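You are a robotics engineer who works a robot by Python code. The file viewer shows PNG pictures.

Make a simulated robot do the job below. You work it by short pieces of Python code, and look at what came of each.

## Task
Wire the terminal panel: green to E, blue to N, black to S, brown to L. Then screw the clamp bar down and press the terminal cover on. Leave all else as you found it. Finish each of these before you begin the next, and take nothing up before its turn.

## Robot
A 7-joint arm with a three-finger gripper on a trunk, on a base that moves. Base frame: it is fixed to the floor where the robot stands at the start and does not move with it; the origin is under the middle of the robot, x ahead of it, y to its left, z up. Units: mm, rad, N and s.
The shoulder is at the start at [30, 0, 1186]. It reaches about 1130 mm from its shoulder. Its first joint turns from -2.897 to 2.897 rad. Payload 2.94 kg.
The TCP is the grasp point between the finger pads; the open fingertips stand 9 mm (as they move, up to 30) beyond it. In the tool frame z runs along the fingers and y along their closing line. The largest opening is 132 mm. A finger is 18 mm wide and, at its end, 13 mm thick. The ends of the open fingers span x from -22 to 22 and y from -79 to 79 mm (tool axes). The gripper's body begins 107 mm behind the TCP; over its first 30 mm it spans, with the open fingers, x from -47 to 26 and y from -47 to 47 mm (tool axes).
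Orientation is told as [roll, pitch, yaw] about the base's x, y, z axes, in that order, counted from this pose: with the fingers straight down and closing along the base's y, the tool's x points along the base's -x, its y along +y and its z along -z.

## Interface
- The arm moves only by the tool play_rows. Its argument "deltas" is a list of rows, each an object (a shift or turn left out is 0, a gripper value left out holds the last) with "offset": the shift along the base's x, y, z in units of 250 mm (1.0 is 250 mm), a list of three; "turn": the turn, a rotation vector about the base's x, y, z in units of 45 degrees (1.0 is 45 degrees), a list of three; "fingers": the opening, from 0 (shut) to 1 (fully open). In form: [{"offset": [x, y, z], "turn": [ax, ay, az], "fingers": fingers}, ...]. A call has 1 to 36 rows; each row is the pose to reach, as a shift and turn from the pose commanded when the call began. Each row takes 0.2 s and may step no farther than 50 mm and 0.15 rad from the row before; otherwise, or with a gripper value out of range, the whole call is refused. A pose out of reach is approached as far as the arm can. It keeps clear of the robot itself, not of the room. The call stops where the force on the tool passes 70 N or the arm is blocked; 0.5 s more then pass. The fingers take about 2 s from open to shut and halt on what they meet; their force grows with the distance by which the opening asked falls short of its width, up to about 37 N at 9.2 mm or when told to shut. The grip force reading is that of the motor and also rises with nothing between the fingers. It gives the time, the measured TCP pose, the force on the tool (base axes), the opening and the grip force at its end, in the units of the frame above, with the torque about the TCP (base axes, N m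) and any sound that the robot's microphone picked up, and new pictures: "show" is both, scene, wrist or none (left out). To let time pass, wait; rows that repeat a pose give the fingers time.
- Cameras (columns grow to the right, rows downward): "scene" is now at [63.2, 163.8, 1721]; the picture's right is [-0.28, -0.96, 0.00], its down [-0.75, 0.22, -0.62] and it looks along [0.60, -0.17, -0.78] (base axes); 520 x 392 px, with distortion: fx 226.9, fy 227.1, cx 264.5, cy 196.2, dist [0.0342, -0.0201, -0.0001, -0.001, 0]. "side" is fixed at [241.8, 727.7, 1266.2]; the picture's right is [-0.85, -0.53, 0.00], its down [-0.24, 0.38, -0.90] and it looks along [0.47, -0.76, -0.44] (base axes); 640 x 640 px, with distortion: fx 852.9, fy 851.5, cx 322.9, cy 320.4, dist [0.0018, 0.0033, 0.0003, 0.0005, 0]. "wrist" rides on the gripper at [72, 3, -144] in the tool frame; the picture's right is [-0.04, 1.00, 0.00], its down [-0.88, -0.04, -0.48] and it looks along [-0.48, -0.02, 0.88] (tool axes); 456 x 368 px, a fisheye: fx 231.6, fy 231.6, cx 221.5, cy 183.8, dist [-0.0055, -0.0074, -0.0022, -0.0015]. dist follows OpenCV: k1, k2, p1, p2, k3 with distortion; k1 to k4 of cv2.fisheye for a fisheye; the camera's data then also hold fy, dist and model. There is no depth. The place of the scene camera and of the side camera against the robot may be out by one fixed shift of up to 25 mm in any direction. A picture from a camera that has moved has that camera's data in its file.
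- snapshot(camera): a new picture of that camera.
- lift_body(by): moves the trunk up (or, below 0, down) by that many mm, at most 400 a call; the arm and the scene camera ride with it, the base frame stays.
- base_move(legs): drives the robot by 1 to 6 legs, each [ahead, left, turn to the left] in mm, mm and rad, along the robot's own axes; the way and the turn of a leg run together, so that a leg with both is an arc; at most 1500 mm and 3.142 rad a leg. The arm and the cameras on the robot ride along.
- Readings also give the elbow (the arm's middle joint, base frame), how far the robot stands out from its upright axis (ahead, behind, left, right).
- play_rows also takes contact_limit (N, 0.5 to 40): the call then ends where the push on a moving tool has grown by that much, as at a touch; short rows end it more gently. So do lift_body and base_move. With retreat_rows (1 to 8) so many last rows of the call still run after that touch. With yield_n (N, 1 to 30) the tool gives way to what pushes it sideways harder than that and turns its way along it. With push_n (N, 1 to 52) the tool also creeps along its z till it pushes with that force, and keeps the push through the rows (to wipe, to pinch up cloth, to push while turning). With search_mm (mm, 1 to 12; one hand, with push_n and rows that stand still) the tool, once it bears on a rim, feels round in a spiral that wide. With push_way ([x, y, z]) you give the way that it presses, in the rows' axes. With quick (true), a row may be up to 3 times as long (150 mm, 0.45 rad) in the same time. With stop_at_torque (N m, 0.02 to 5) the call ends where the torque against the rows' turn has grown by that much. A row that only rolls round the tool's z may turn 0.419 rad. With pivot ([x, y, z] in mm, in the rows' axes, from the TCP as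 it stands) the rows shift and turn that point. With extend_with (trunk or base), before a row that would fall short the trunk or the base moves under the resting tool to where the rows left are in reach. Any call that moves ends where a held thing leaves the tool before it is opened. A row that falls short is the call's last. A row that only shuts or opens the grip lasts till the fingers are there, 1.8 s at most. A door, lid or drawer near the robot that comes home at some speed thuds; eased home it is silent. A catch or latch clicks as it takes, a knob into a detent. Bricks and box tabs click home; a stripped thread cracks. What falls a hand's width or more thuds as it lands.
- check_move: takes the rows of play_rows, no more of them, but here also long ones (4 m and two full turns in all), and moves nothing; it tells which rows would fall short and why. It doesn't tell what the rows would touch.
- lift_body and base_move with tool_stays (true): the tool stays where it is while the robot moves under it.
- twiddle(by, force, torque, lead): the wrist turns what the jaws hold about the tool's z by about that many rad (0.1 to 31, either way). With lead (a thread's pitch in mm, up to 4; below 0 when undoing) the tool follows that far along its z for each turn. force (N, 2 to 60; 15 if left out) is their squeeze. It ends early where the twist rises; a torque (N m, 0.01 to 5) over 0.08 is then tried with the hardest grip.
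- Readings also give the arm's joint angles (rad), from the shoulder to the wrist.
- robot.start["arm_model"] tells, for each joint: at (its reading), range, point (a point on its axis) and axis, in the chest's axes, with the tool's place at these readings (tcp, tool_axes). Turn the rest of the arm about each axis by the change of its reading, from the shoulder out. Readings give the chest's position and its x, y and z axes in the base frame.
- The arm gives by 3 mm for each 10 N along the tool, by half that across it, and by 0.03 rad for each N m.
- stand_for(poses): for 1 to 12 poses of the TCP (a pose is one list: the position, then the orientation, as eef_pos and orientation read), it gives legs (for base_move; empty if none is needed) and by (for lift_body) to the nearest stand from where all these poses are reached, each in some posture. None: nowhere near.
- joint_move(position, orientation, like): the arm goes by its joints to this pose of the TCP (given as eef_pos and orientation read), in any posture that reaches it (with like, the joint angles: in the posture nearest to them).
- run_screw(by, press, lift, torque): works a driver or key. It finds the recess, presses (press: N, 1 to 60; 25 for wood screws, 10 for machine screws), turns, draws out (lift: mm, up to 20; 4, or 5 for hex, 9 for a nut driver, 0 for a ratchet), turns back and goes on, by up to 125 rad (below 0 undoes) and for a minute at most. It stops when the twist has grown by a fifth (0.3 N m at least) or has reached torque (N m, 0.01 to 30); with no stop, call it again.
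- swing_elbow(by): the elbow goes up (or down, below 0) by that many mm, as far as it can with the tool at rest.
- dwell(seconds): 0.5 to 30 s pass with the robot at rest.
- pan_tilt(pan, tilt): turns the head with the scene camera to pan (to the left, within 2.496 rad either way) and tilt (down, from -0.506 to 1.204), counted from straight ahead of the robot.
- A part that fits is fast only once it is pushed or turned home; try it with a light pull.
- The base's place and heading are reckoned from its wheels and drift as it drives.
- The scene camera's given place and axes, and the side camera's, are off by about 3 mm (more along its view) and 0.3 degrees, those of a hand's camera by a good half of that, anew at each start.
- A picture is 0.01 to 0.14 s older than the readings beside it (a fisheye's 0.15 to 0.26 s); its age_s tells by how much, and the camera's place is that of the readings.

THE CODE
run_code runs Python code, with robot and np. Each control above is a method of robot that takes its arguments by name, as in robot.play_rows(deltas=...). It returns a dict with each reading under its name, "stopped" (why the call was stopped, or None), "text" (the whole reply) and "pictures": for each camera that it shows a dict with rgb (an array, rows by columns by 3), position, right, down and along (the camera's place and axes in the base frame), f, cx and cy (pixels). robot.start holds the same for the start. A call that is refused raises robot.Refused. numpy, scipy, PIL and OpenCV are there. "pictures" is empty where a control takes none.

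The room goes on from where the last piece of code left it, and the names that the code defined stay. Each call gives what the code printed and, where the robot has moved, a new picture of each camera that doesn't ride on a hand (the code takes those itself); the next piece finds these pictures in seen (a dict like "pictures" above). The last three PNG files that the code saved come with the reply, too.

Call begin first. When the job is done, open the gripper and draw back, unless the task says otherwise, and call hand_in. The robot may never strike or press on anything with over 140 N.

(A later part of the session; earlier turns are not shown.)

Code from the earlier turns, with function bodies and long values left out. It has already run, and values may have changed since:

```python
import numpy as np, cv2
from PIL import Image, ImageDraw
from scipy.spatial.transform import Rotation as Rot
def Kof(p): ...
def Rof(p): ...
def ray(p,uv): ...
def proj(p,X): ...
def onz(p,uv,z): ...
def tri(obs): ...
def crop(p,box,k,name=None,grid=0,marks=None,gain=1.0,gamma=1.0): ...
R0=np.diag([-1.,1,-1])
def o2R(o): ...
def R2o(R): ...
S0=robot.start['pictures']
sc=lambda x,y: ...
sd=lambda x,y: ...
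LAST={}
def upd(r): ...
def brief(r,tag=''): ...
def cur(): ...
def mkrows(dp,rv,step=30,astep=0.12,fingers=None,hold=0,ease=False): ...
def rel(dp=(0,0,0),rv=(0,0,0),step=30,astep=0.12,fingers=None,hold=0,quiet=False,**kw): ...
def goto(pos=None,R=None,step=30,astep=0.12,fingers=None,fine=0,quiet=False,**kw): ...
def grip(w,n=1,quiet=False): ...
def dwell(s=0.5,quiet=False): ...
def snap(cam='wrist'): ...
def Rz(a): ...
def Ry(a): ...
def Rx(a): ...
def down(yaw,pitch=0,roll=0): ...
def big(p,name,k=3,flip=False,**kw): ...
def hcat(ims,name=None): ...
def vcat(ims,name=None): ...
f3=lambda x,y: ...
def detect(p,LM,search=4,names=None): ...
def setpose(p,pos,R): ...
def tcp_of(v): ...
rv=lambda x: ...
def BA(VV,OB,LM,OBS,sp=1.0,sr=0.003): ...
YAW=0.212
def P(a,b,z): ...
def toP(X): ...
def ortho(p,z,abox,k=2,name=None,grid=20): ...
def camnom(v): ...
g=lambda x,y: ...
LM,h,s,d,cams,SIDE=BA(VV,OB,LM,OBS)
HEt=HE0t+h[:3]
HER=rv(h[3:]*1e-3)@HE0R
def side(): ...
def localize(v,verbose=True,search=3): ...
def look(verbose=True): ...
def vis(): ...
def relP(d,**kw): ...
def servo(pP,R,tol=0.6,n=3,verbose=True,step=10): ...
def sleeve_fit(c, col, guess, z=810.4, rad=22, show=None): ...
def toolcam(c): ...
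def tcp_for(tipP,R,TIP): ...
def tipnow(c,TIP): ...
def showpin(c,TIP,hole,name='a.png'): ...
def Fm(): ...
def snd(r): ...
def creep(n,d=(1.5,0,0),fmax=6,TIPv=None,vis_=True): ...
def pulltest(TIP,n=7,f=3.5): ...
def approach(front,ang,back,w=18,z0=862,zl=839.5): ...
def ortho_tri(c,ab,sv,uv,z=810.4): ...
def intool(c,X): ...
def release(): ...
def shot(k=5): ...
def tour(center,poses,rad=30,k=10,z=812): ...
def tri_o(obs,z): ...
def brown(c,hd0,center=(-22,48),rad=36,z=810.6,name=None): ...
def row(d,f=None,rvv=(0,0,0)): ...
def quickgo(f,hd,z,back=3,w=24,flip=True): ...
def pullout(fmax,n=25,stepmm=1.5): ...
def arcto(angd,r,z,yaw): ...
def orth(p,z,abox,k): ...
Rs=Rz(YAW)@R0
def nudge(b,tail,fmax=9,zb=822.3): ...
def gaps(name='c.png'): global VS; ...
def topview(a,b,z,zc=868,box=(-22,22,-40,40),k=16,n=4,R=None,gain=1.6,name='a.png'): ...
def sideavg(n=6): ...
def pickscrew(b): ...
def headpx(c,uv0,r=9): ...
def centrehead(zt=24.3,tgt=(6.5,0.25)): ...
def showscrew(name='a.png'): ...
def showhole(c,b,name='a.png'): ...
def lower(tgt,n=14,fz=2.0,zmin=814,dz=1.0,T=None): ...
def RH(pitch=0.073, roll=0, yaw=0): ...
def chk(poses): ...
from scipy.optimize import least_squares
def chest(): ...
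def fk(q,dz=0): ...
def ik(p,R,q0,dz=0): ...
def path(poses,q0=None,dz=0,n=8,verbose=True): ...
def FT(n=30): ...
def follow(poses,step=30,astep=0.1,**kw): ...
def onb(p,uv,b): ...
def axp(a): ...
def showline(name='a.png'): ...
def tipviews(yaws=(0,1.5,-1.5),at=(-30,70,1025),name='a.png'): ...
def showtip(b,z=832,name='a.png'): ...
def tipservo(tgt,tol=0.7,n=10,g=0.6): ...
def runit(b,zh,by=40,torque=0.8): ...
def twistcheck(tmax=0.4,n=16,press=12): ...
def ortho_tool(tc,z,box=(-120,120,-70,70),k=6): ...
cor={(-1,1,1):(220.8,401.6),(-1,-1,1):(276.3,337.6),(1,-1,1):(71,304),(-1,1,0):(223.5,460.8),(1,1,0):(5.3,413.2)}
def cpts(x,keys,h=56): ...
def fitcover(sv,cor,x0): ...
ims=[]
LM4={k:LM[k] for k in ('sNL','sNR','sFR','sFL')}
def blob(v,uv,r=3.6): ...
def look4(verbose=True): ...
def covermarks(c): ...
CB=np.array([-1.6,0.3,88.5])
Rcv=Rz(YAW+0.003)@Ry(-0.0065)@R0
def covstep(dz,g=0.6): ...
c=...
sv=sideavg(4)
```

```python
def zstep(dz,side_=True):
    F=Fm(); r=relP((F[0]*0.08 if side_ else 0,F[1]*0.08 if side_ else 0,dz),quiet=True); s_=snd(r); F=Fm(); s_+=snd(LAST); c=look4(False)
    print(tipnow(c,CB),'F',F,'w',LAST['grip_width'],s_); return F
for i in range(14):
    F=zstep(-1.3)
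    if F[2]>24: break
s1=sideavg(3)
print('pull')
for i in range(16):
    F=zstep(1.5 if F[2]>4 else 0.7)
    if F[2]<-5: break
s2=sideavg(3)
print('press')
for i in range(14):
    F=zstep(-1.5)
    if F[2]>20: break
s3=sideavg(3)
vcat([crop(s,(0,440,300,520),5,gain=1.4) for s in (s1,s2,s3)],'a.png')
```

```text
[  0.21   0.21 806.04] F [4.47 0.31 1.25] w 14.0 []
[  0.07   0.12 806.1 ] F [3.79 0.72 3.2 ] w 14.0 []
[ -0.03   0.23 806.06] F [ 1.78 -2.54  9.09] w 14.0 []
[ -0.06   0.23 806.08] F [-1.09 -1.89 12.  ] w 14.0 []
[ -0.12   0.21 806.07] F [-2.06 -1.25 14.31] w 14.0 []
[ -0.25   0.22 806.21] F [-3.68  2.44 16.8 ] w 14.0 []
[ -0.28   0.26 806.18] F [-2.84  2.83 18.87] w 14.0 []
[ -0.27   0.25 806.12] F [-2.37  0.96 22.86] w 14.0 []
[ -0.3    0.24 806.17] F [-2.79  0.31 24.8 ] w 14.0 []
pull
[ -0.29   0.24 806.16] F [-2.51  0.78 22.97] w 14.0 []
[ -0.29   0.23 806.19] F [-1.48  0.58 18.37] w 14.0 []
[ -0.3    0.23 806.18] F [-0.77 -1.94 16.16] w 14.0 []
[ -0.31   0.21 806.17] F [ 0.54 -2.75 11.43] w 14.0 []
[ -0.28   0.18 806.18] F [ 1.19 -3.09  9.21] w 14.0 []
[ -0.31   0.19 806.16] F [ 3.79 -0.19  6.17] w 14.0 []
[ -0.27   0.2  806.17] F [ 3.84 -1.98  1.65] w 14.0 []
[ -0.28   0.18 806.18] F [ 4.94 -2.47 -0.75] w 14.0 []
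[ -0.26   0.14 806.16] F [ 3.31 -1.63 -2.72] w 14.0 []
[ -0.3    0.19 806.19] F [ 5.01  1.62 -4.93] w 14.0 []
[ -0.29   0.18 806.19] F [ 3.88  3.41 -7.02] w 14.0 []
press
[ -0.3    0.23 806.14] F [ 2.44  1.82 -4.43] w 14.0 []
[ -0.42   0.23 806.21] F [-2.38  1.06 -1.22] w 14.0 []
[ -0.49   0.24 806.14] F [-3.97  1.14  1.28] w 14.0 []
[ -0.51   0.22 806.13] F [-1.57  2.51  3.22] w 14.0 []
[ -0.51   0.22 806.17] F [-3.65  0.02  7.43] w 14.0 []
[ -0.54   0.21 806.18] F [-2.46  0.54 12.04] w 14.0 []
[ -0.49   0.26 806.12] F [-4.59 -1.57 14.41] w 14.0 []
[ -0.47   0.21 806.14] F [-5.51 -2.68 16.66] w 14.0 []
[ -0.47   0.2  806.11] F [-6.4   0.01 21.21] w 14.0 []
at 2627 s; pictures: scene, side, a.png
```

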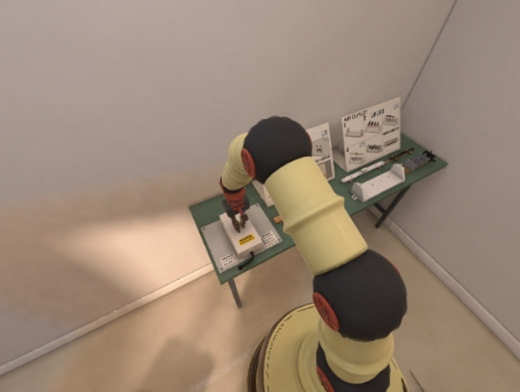

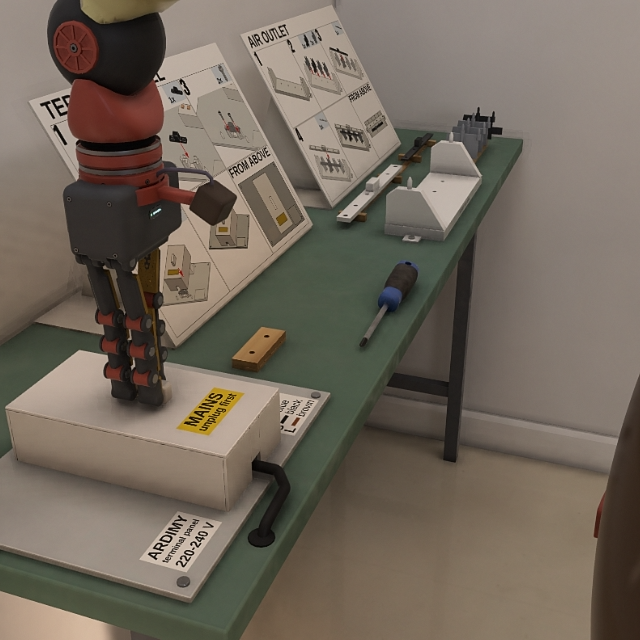

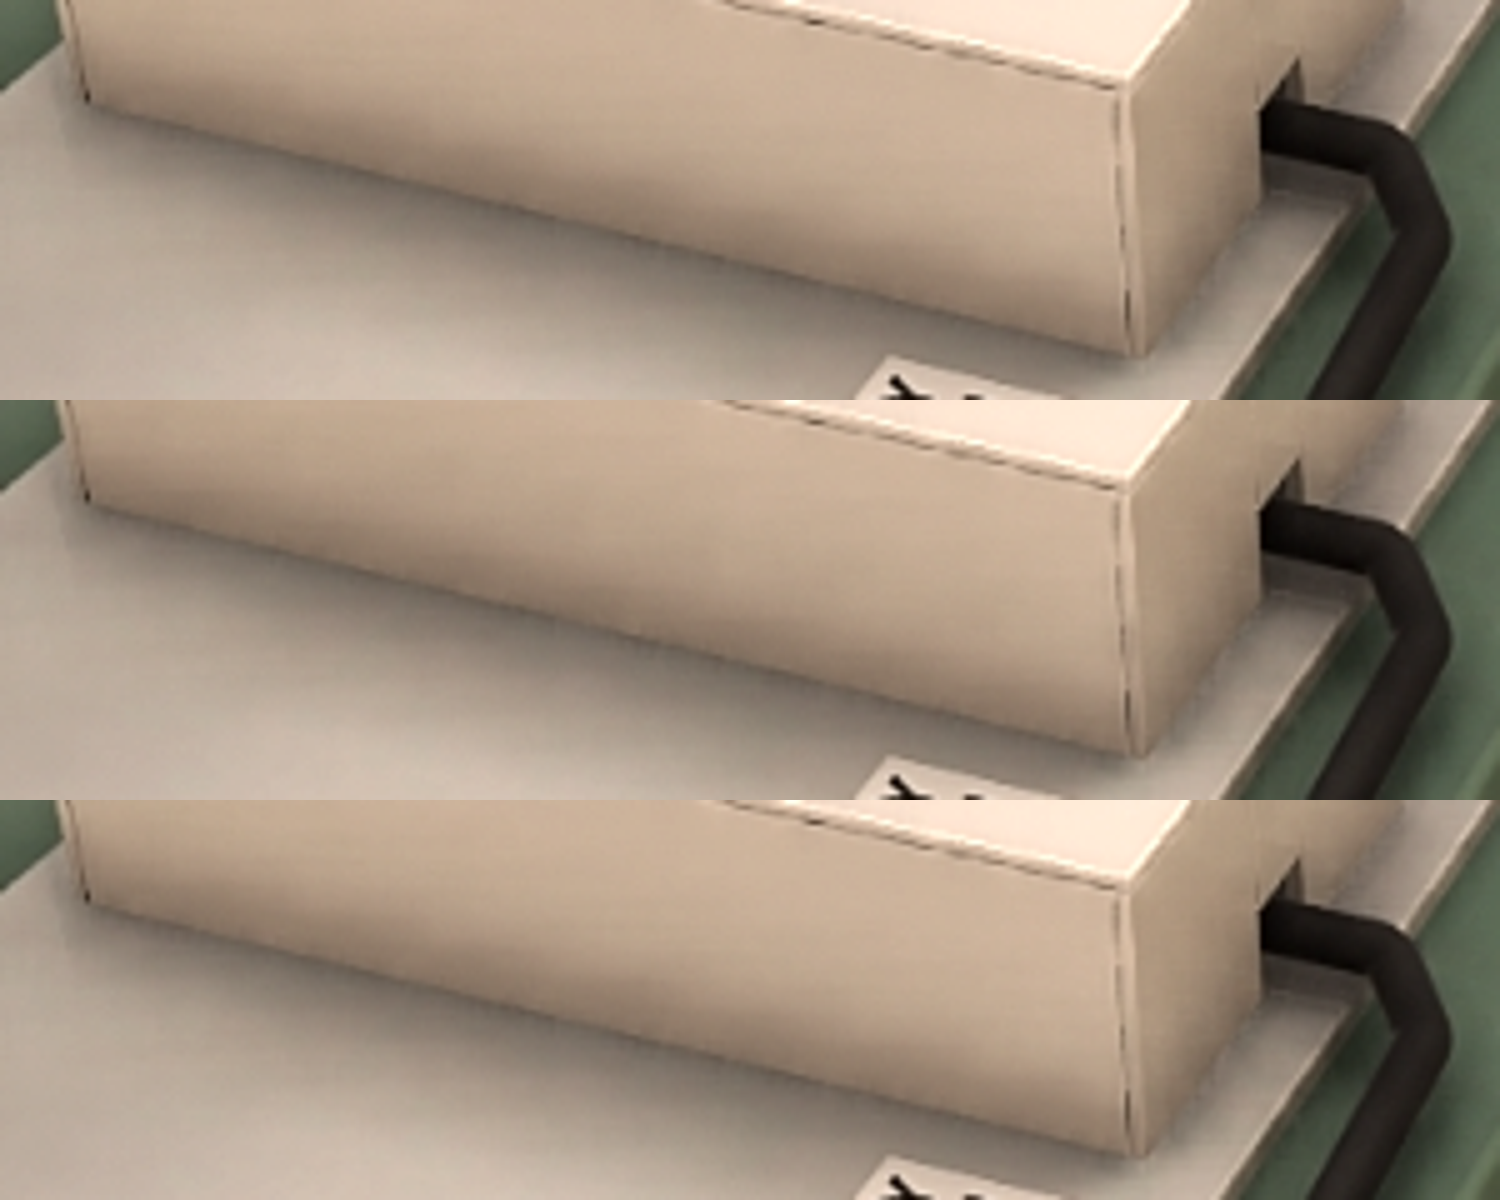

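```python
for i in range(10):
    F=Fm()
    if F[2]<4: break
    relP((F[0]*0.1,F[1]*0.1,min(2.5,F[2]*0.3)),quiet=True)
print(Fm()); grip(22,1); grip(60,1); rel((0,0,50),step=6,quiet=True); print(Fm())
grip(132,1,True)
goto(P(30,0,1010),Rs,quiet=True); dwell(.6,True); c=look4(); big(c,'a.png',2)
goto(P(-150,-150,1080),Rs,quiet=True); dwell(1,True); c=snap(); big(c,'b.png',2.5)
sv=sideavg(3); s0=S0['side'] if isinstance(S0,dict) and 'side' in S0 else robot.start['pictures']['side']
hcat([Image.fromarray(robot.start['pictures']['side']['rgb']),Image.fromarray(sv['rgb'])],'c.png'); print(LAST['text'])
```

```text
[ 4.86  1.57 -1.24]
 t 2633.5 pos [703.3, 264.1, 892.6] ori [0.0, 0.001, 0.214] F [-0.1, -0.4, 0.0] T [0.0, -0.01, 0.0] w 22.5 gf 0.1 stop None ['mean force: [0.3, -0.3, -0.4]', "joints allow a turn about the tool's z of: [2.967, -2.967]"]
 t 2634.6 pos [703.2, 264.2, 892.8] ori [-0.002, 0.001, 0.214] F [-0.2, -0.5, -0.9] T [-0.01, -0.01, -0.02] w 60.6 gf 0.3 stop None ['mean force: [-0.05, -0.14, 0.12]', "joints allow a turn about the tool's z of: [2.967, -2.967]"]
[-0.19 -0.12  0.04]
tcp [  30.65   -0.09 1009.21] ori [-0.79  1.08 -0.56] res px [ 0.1 -0.   0.2 -0.1 -0.1  0.1 -0.1  0.1] vs read [0.11 0.36 0.33]
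time_s: 2643.7
eef_pos: [590.5, 88.9, 1078.7]
orientation: [0.0, 0.001, 0.212]
force: [0.5, 0.3, -0.1]
mean force: [0.02, 0.21, -0.13]
torque: [0.01, 0.03, 0.0]
grip_width: 131.5
gripper_force: 0.0
joint angles: [0.126, -0.147, 0.593, 1.883, 0.002, 0.808, -0.342]
elbow: [260.6, 132.3, 1602.7]
trunk travel left (down, up): [-262.0, 278.0]
robot x, y, heading: [127.6, 146.3, -0.007]
stands out: [517.0, 295.0, 275.0, 270.0]
chest position: [134.8, 144.9, 1197.5]
chest axes: [[1.0, -0.0051, -0.0031], [0.0051, 1.0, -0.0006], [0.0031, 0.0006, 1.0]]
head pan, tilt: [-0.279, 0.895]
at 2644 s; pictures: scene, side, a.png, b.png, c.png
```

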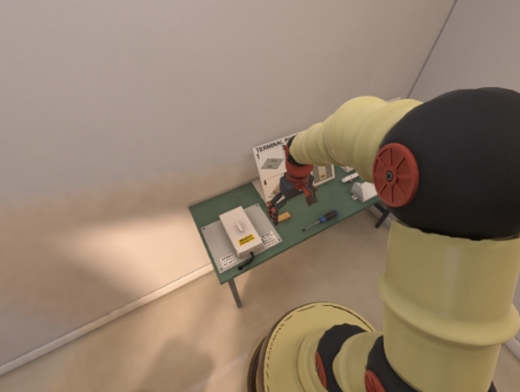

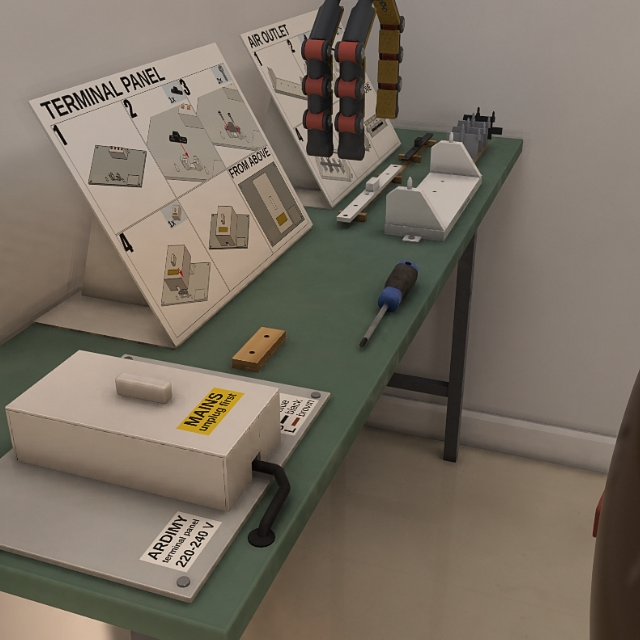

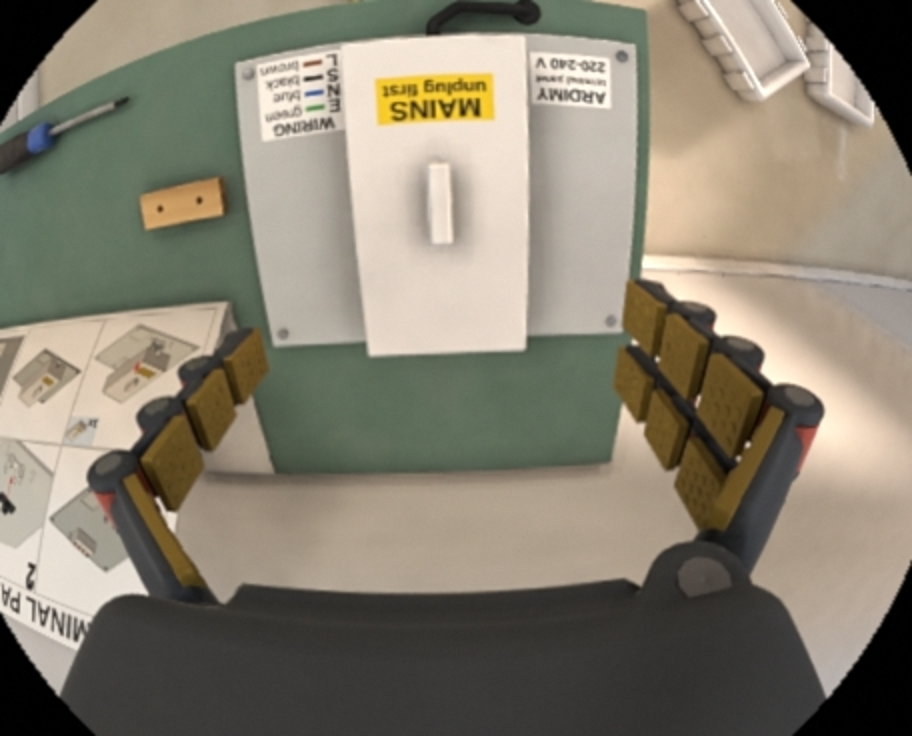

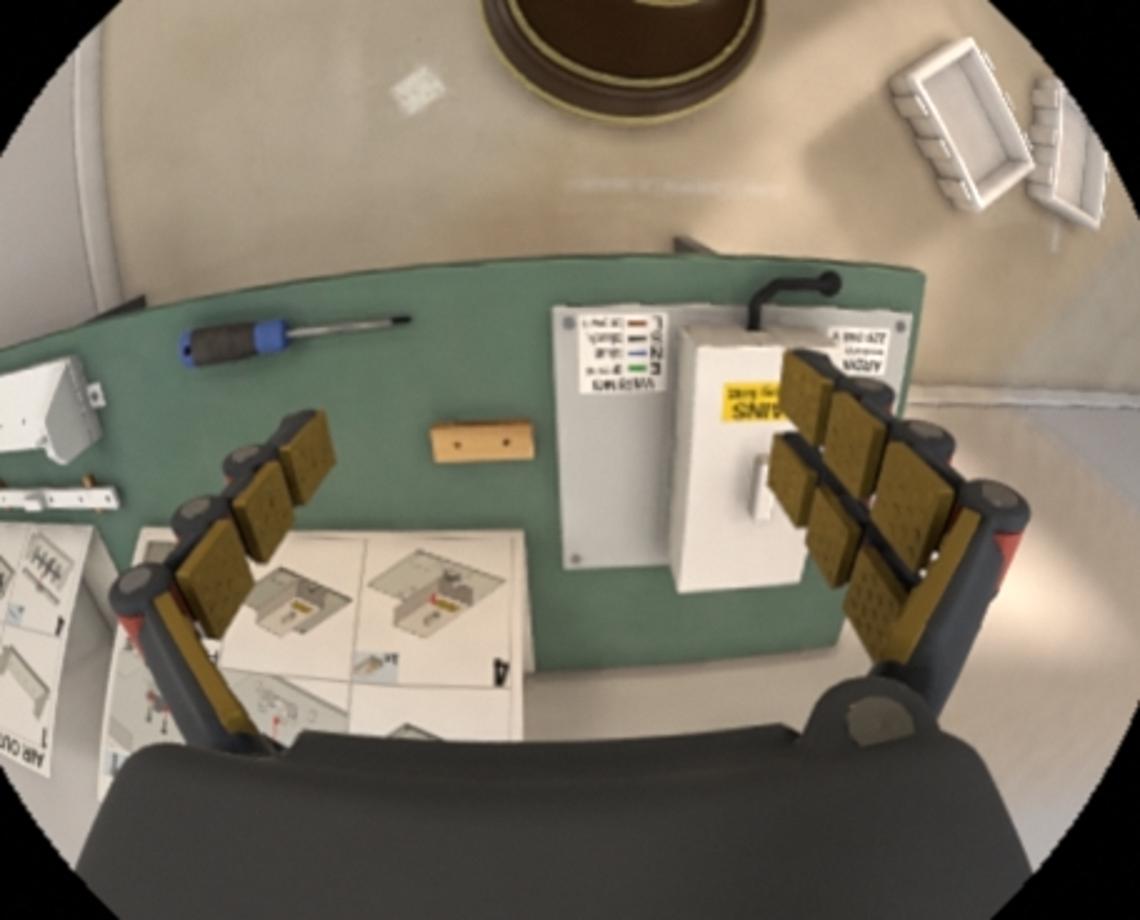

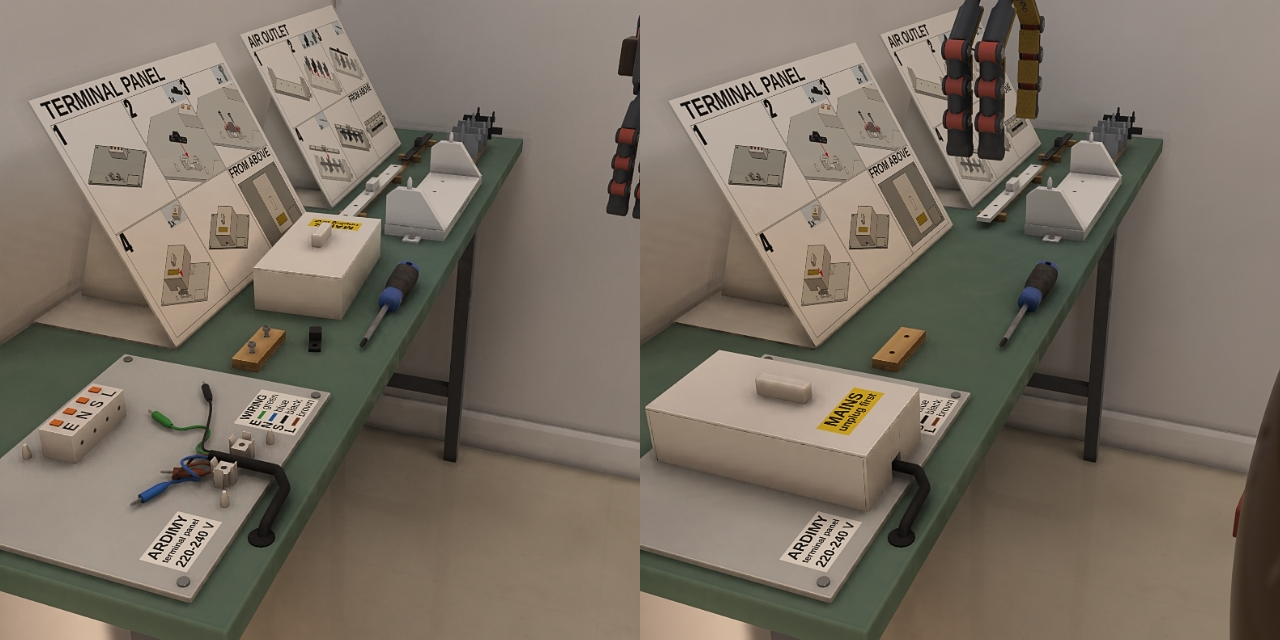

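Request:
hand_in()

```text
Handed in.
```

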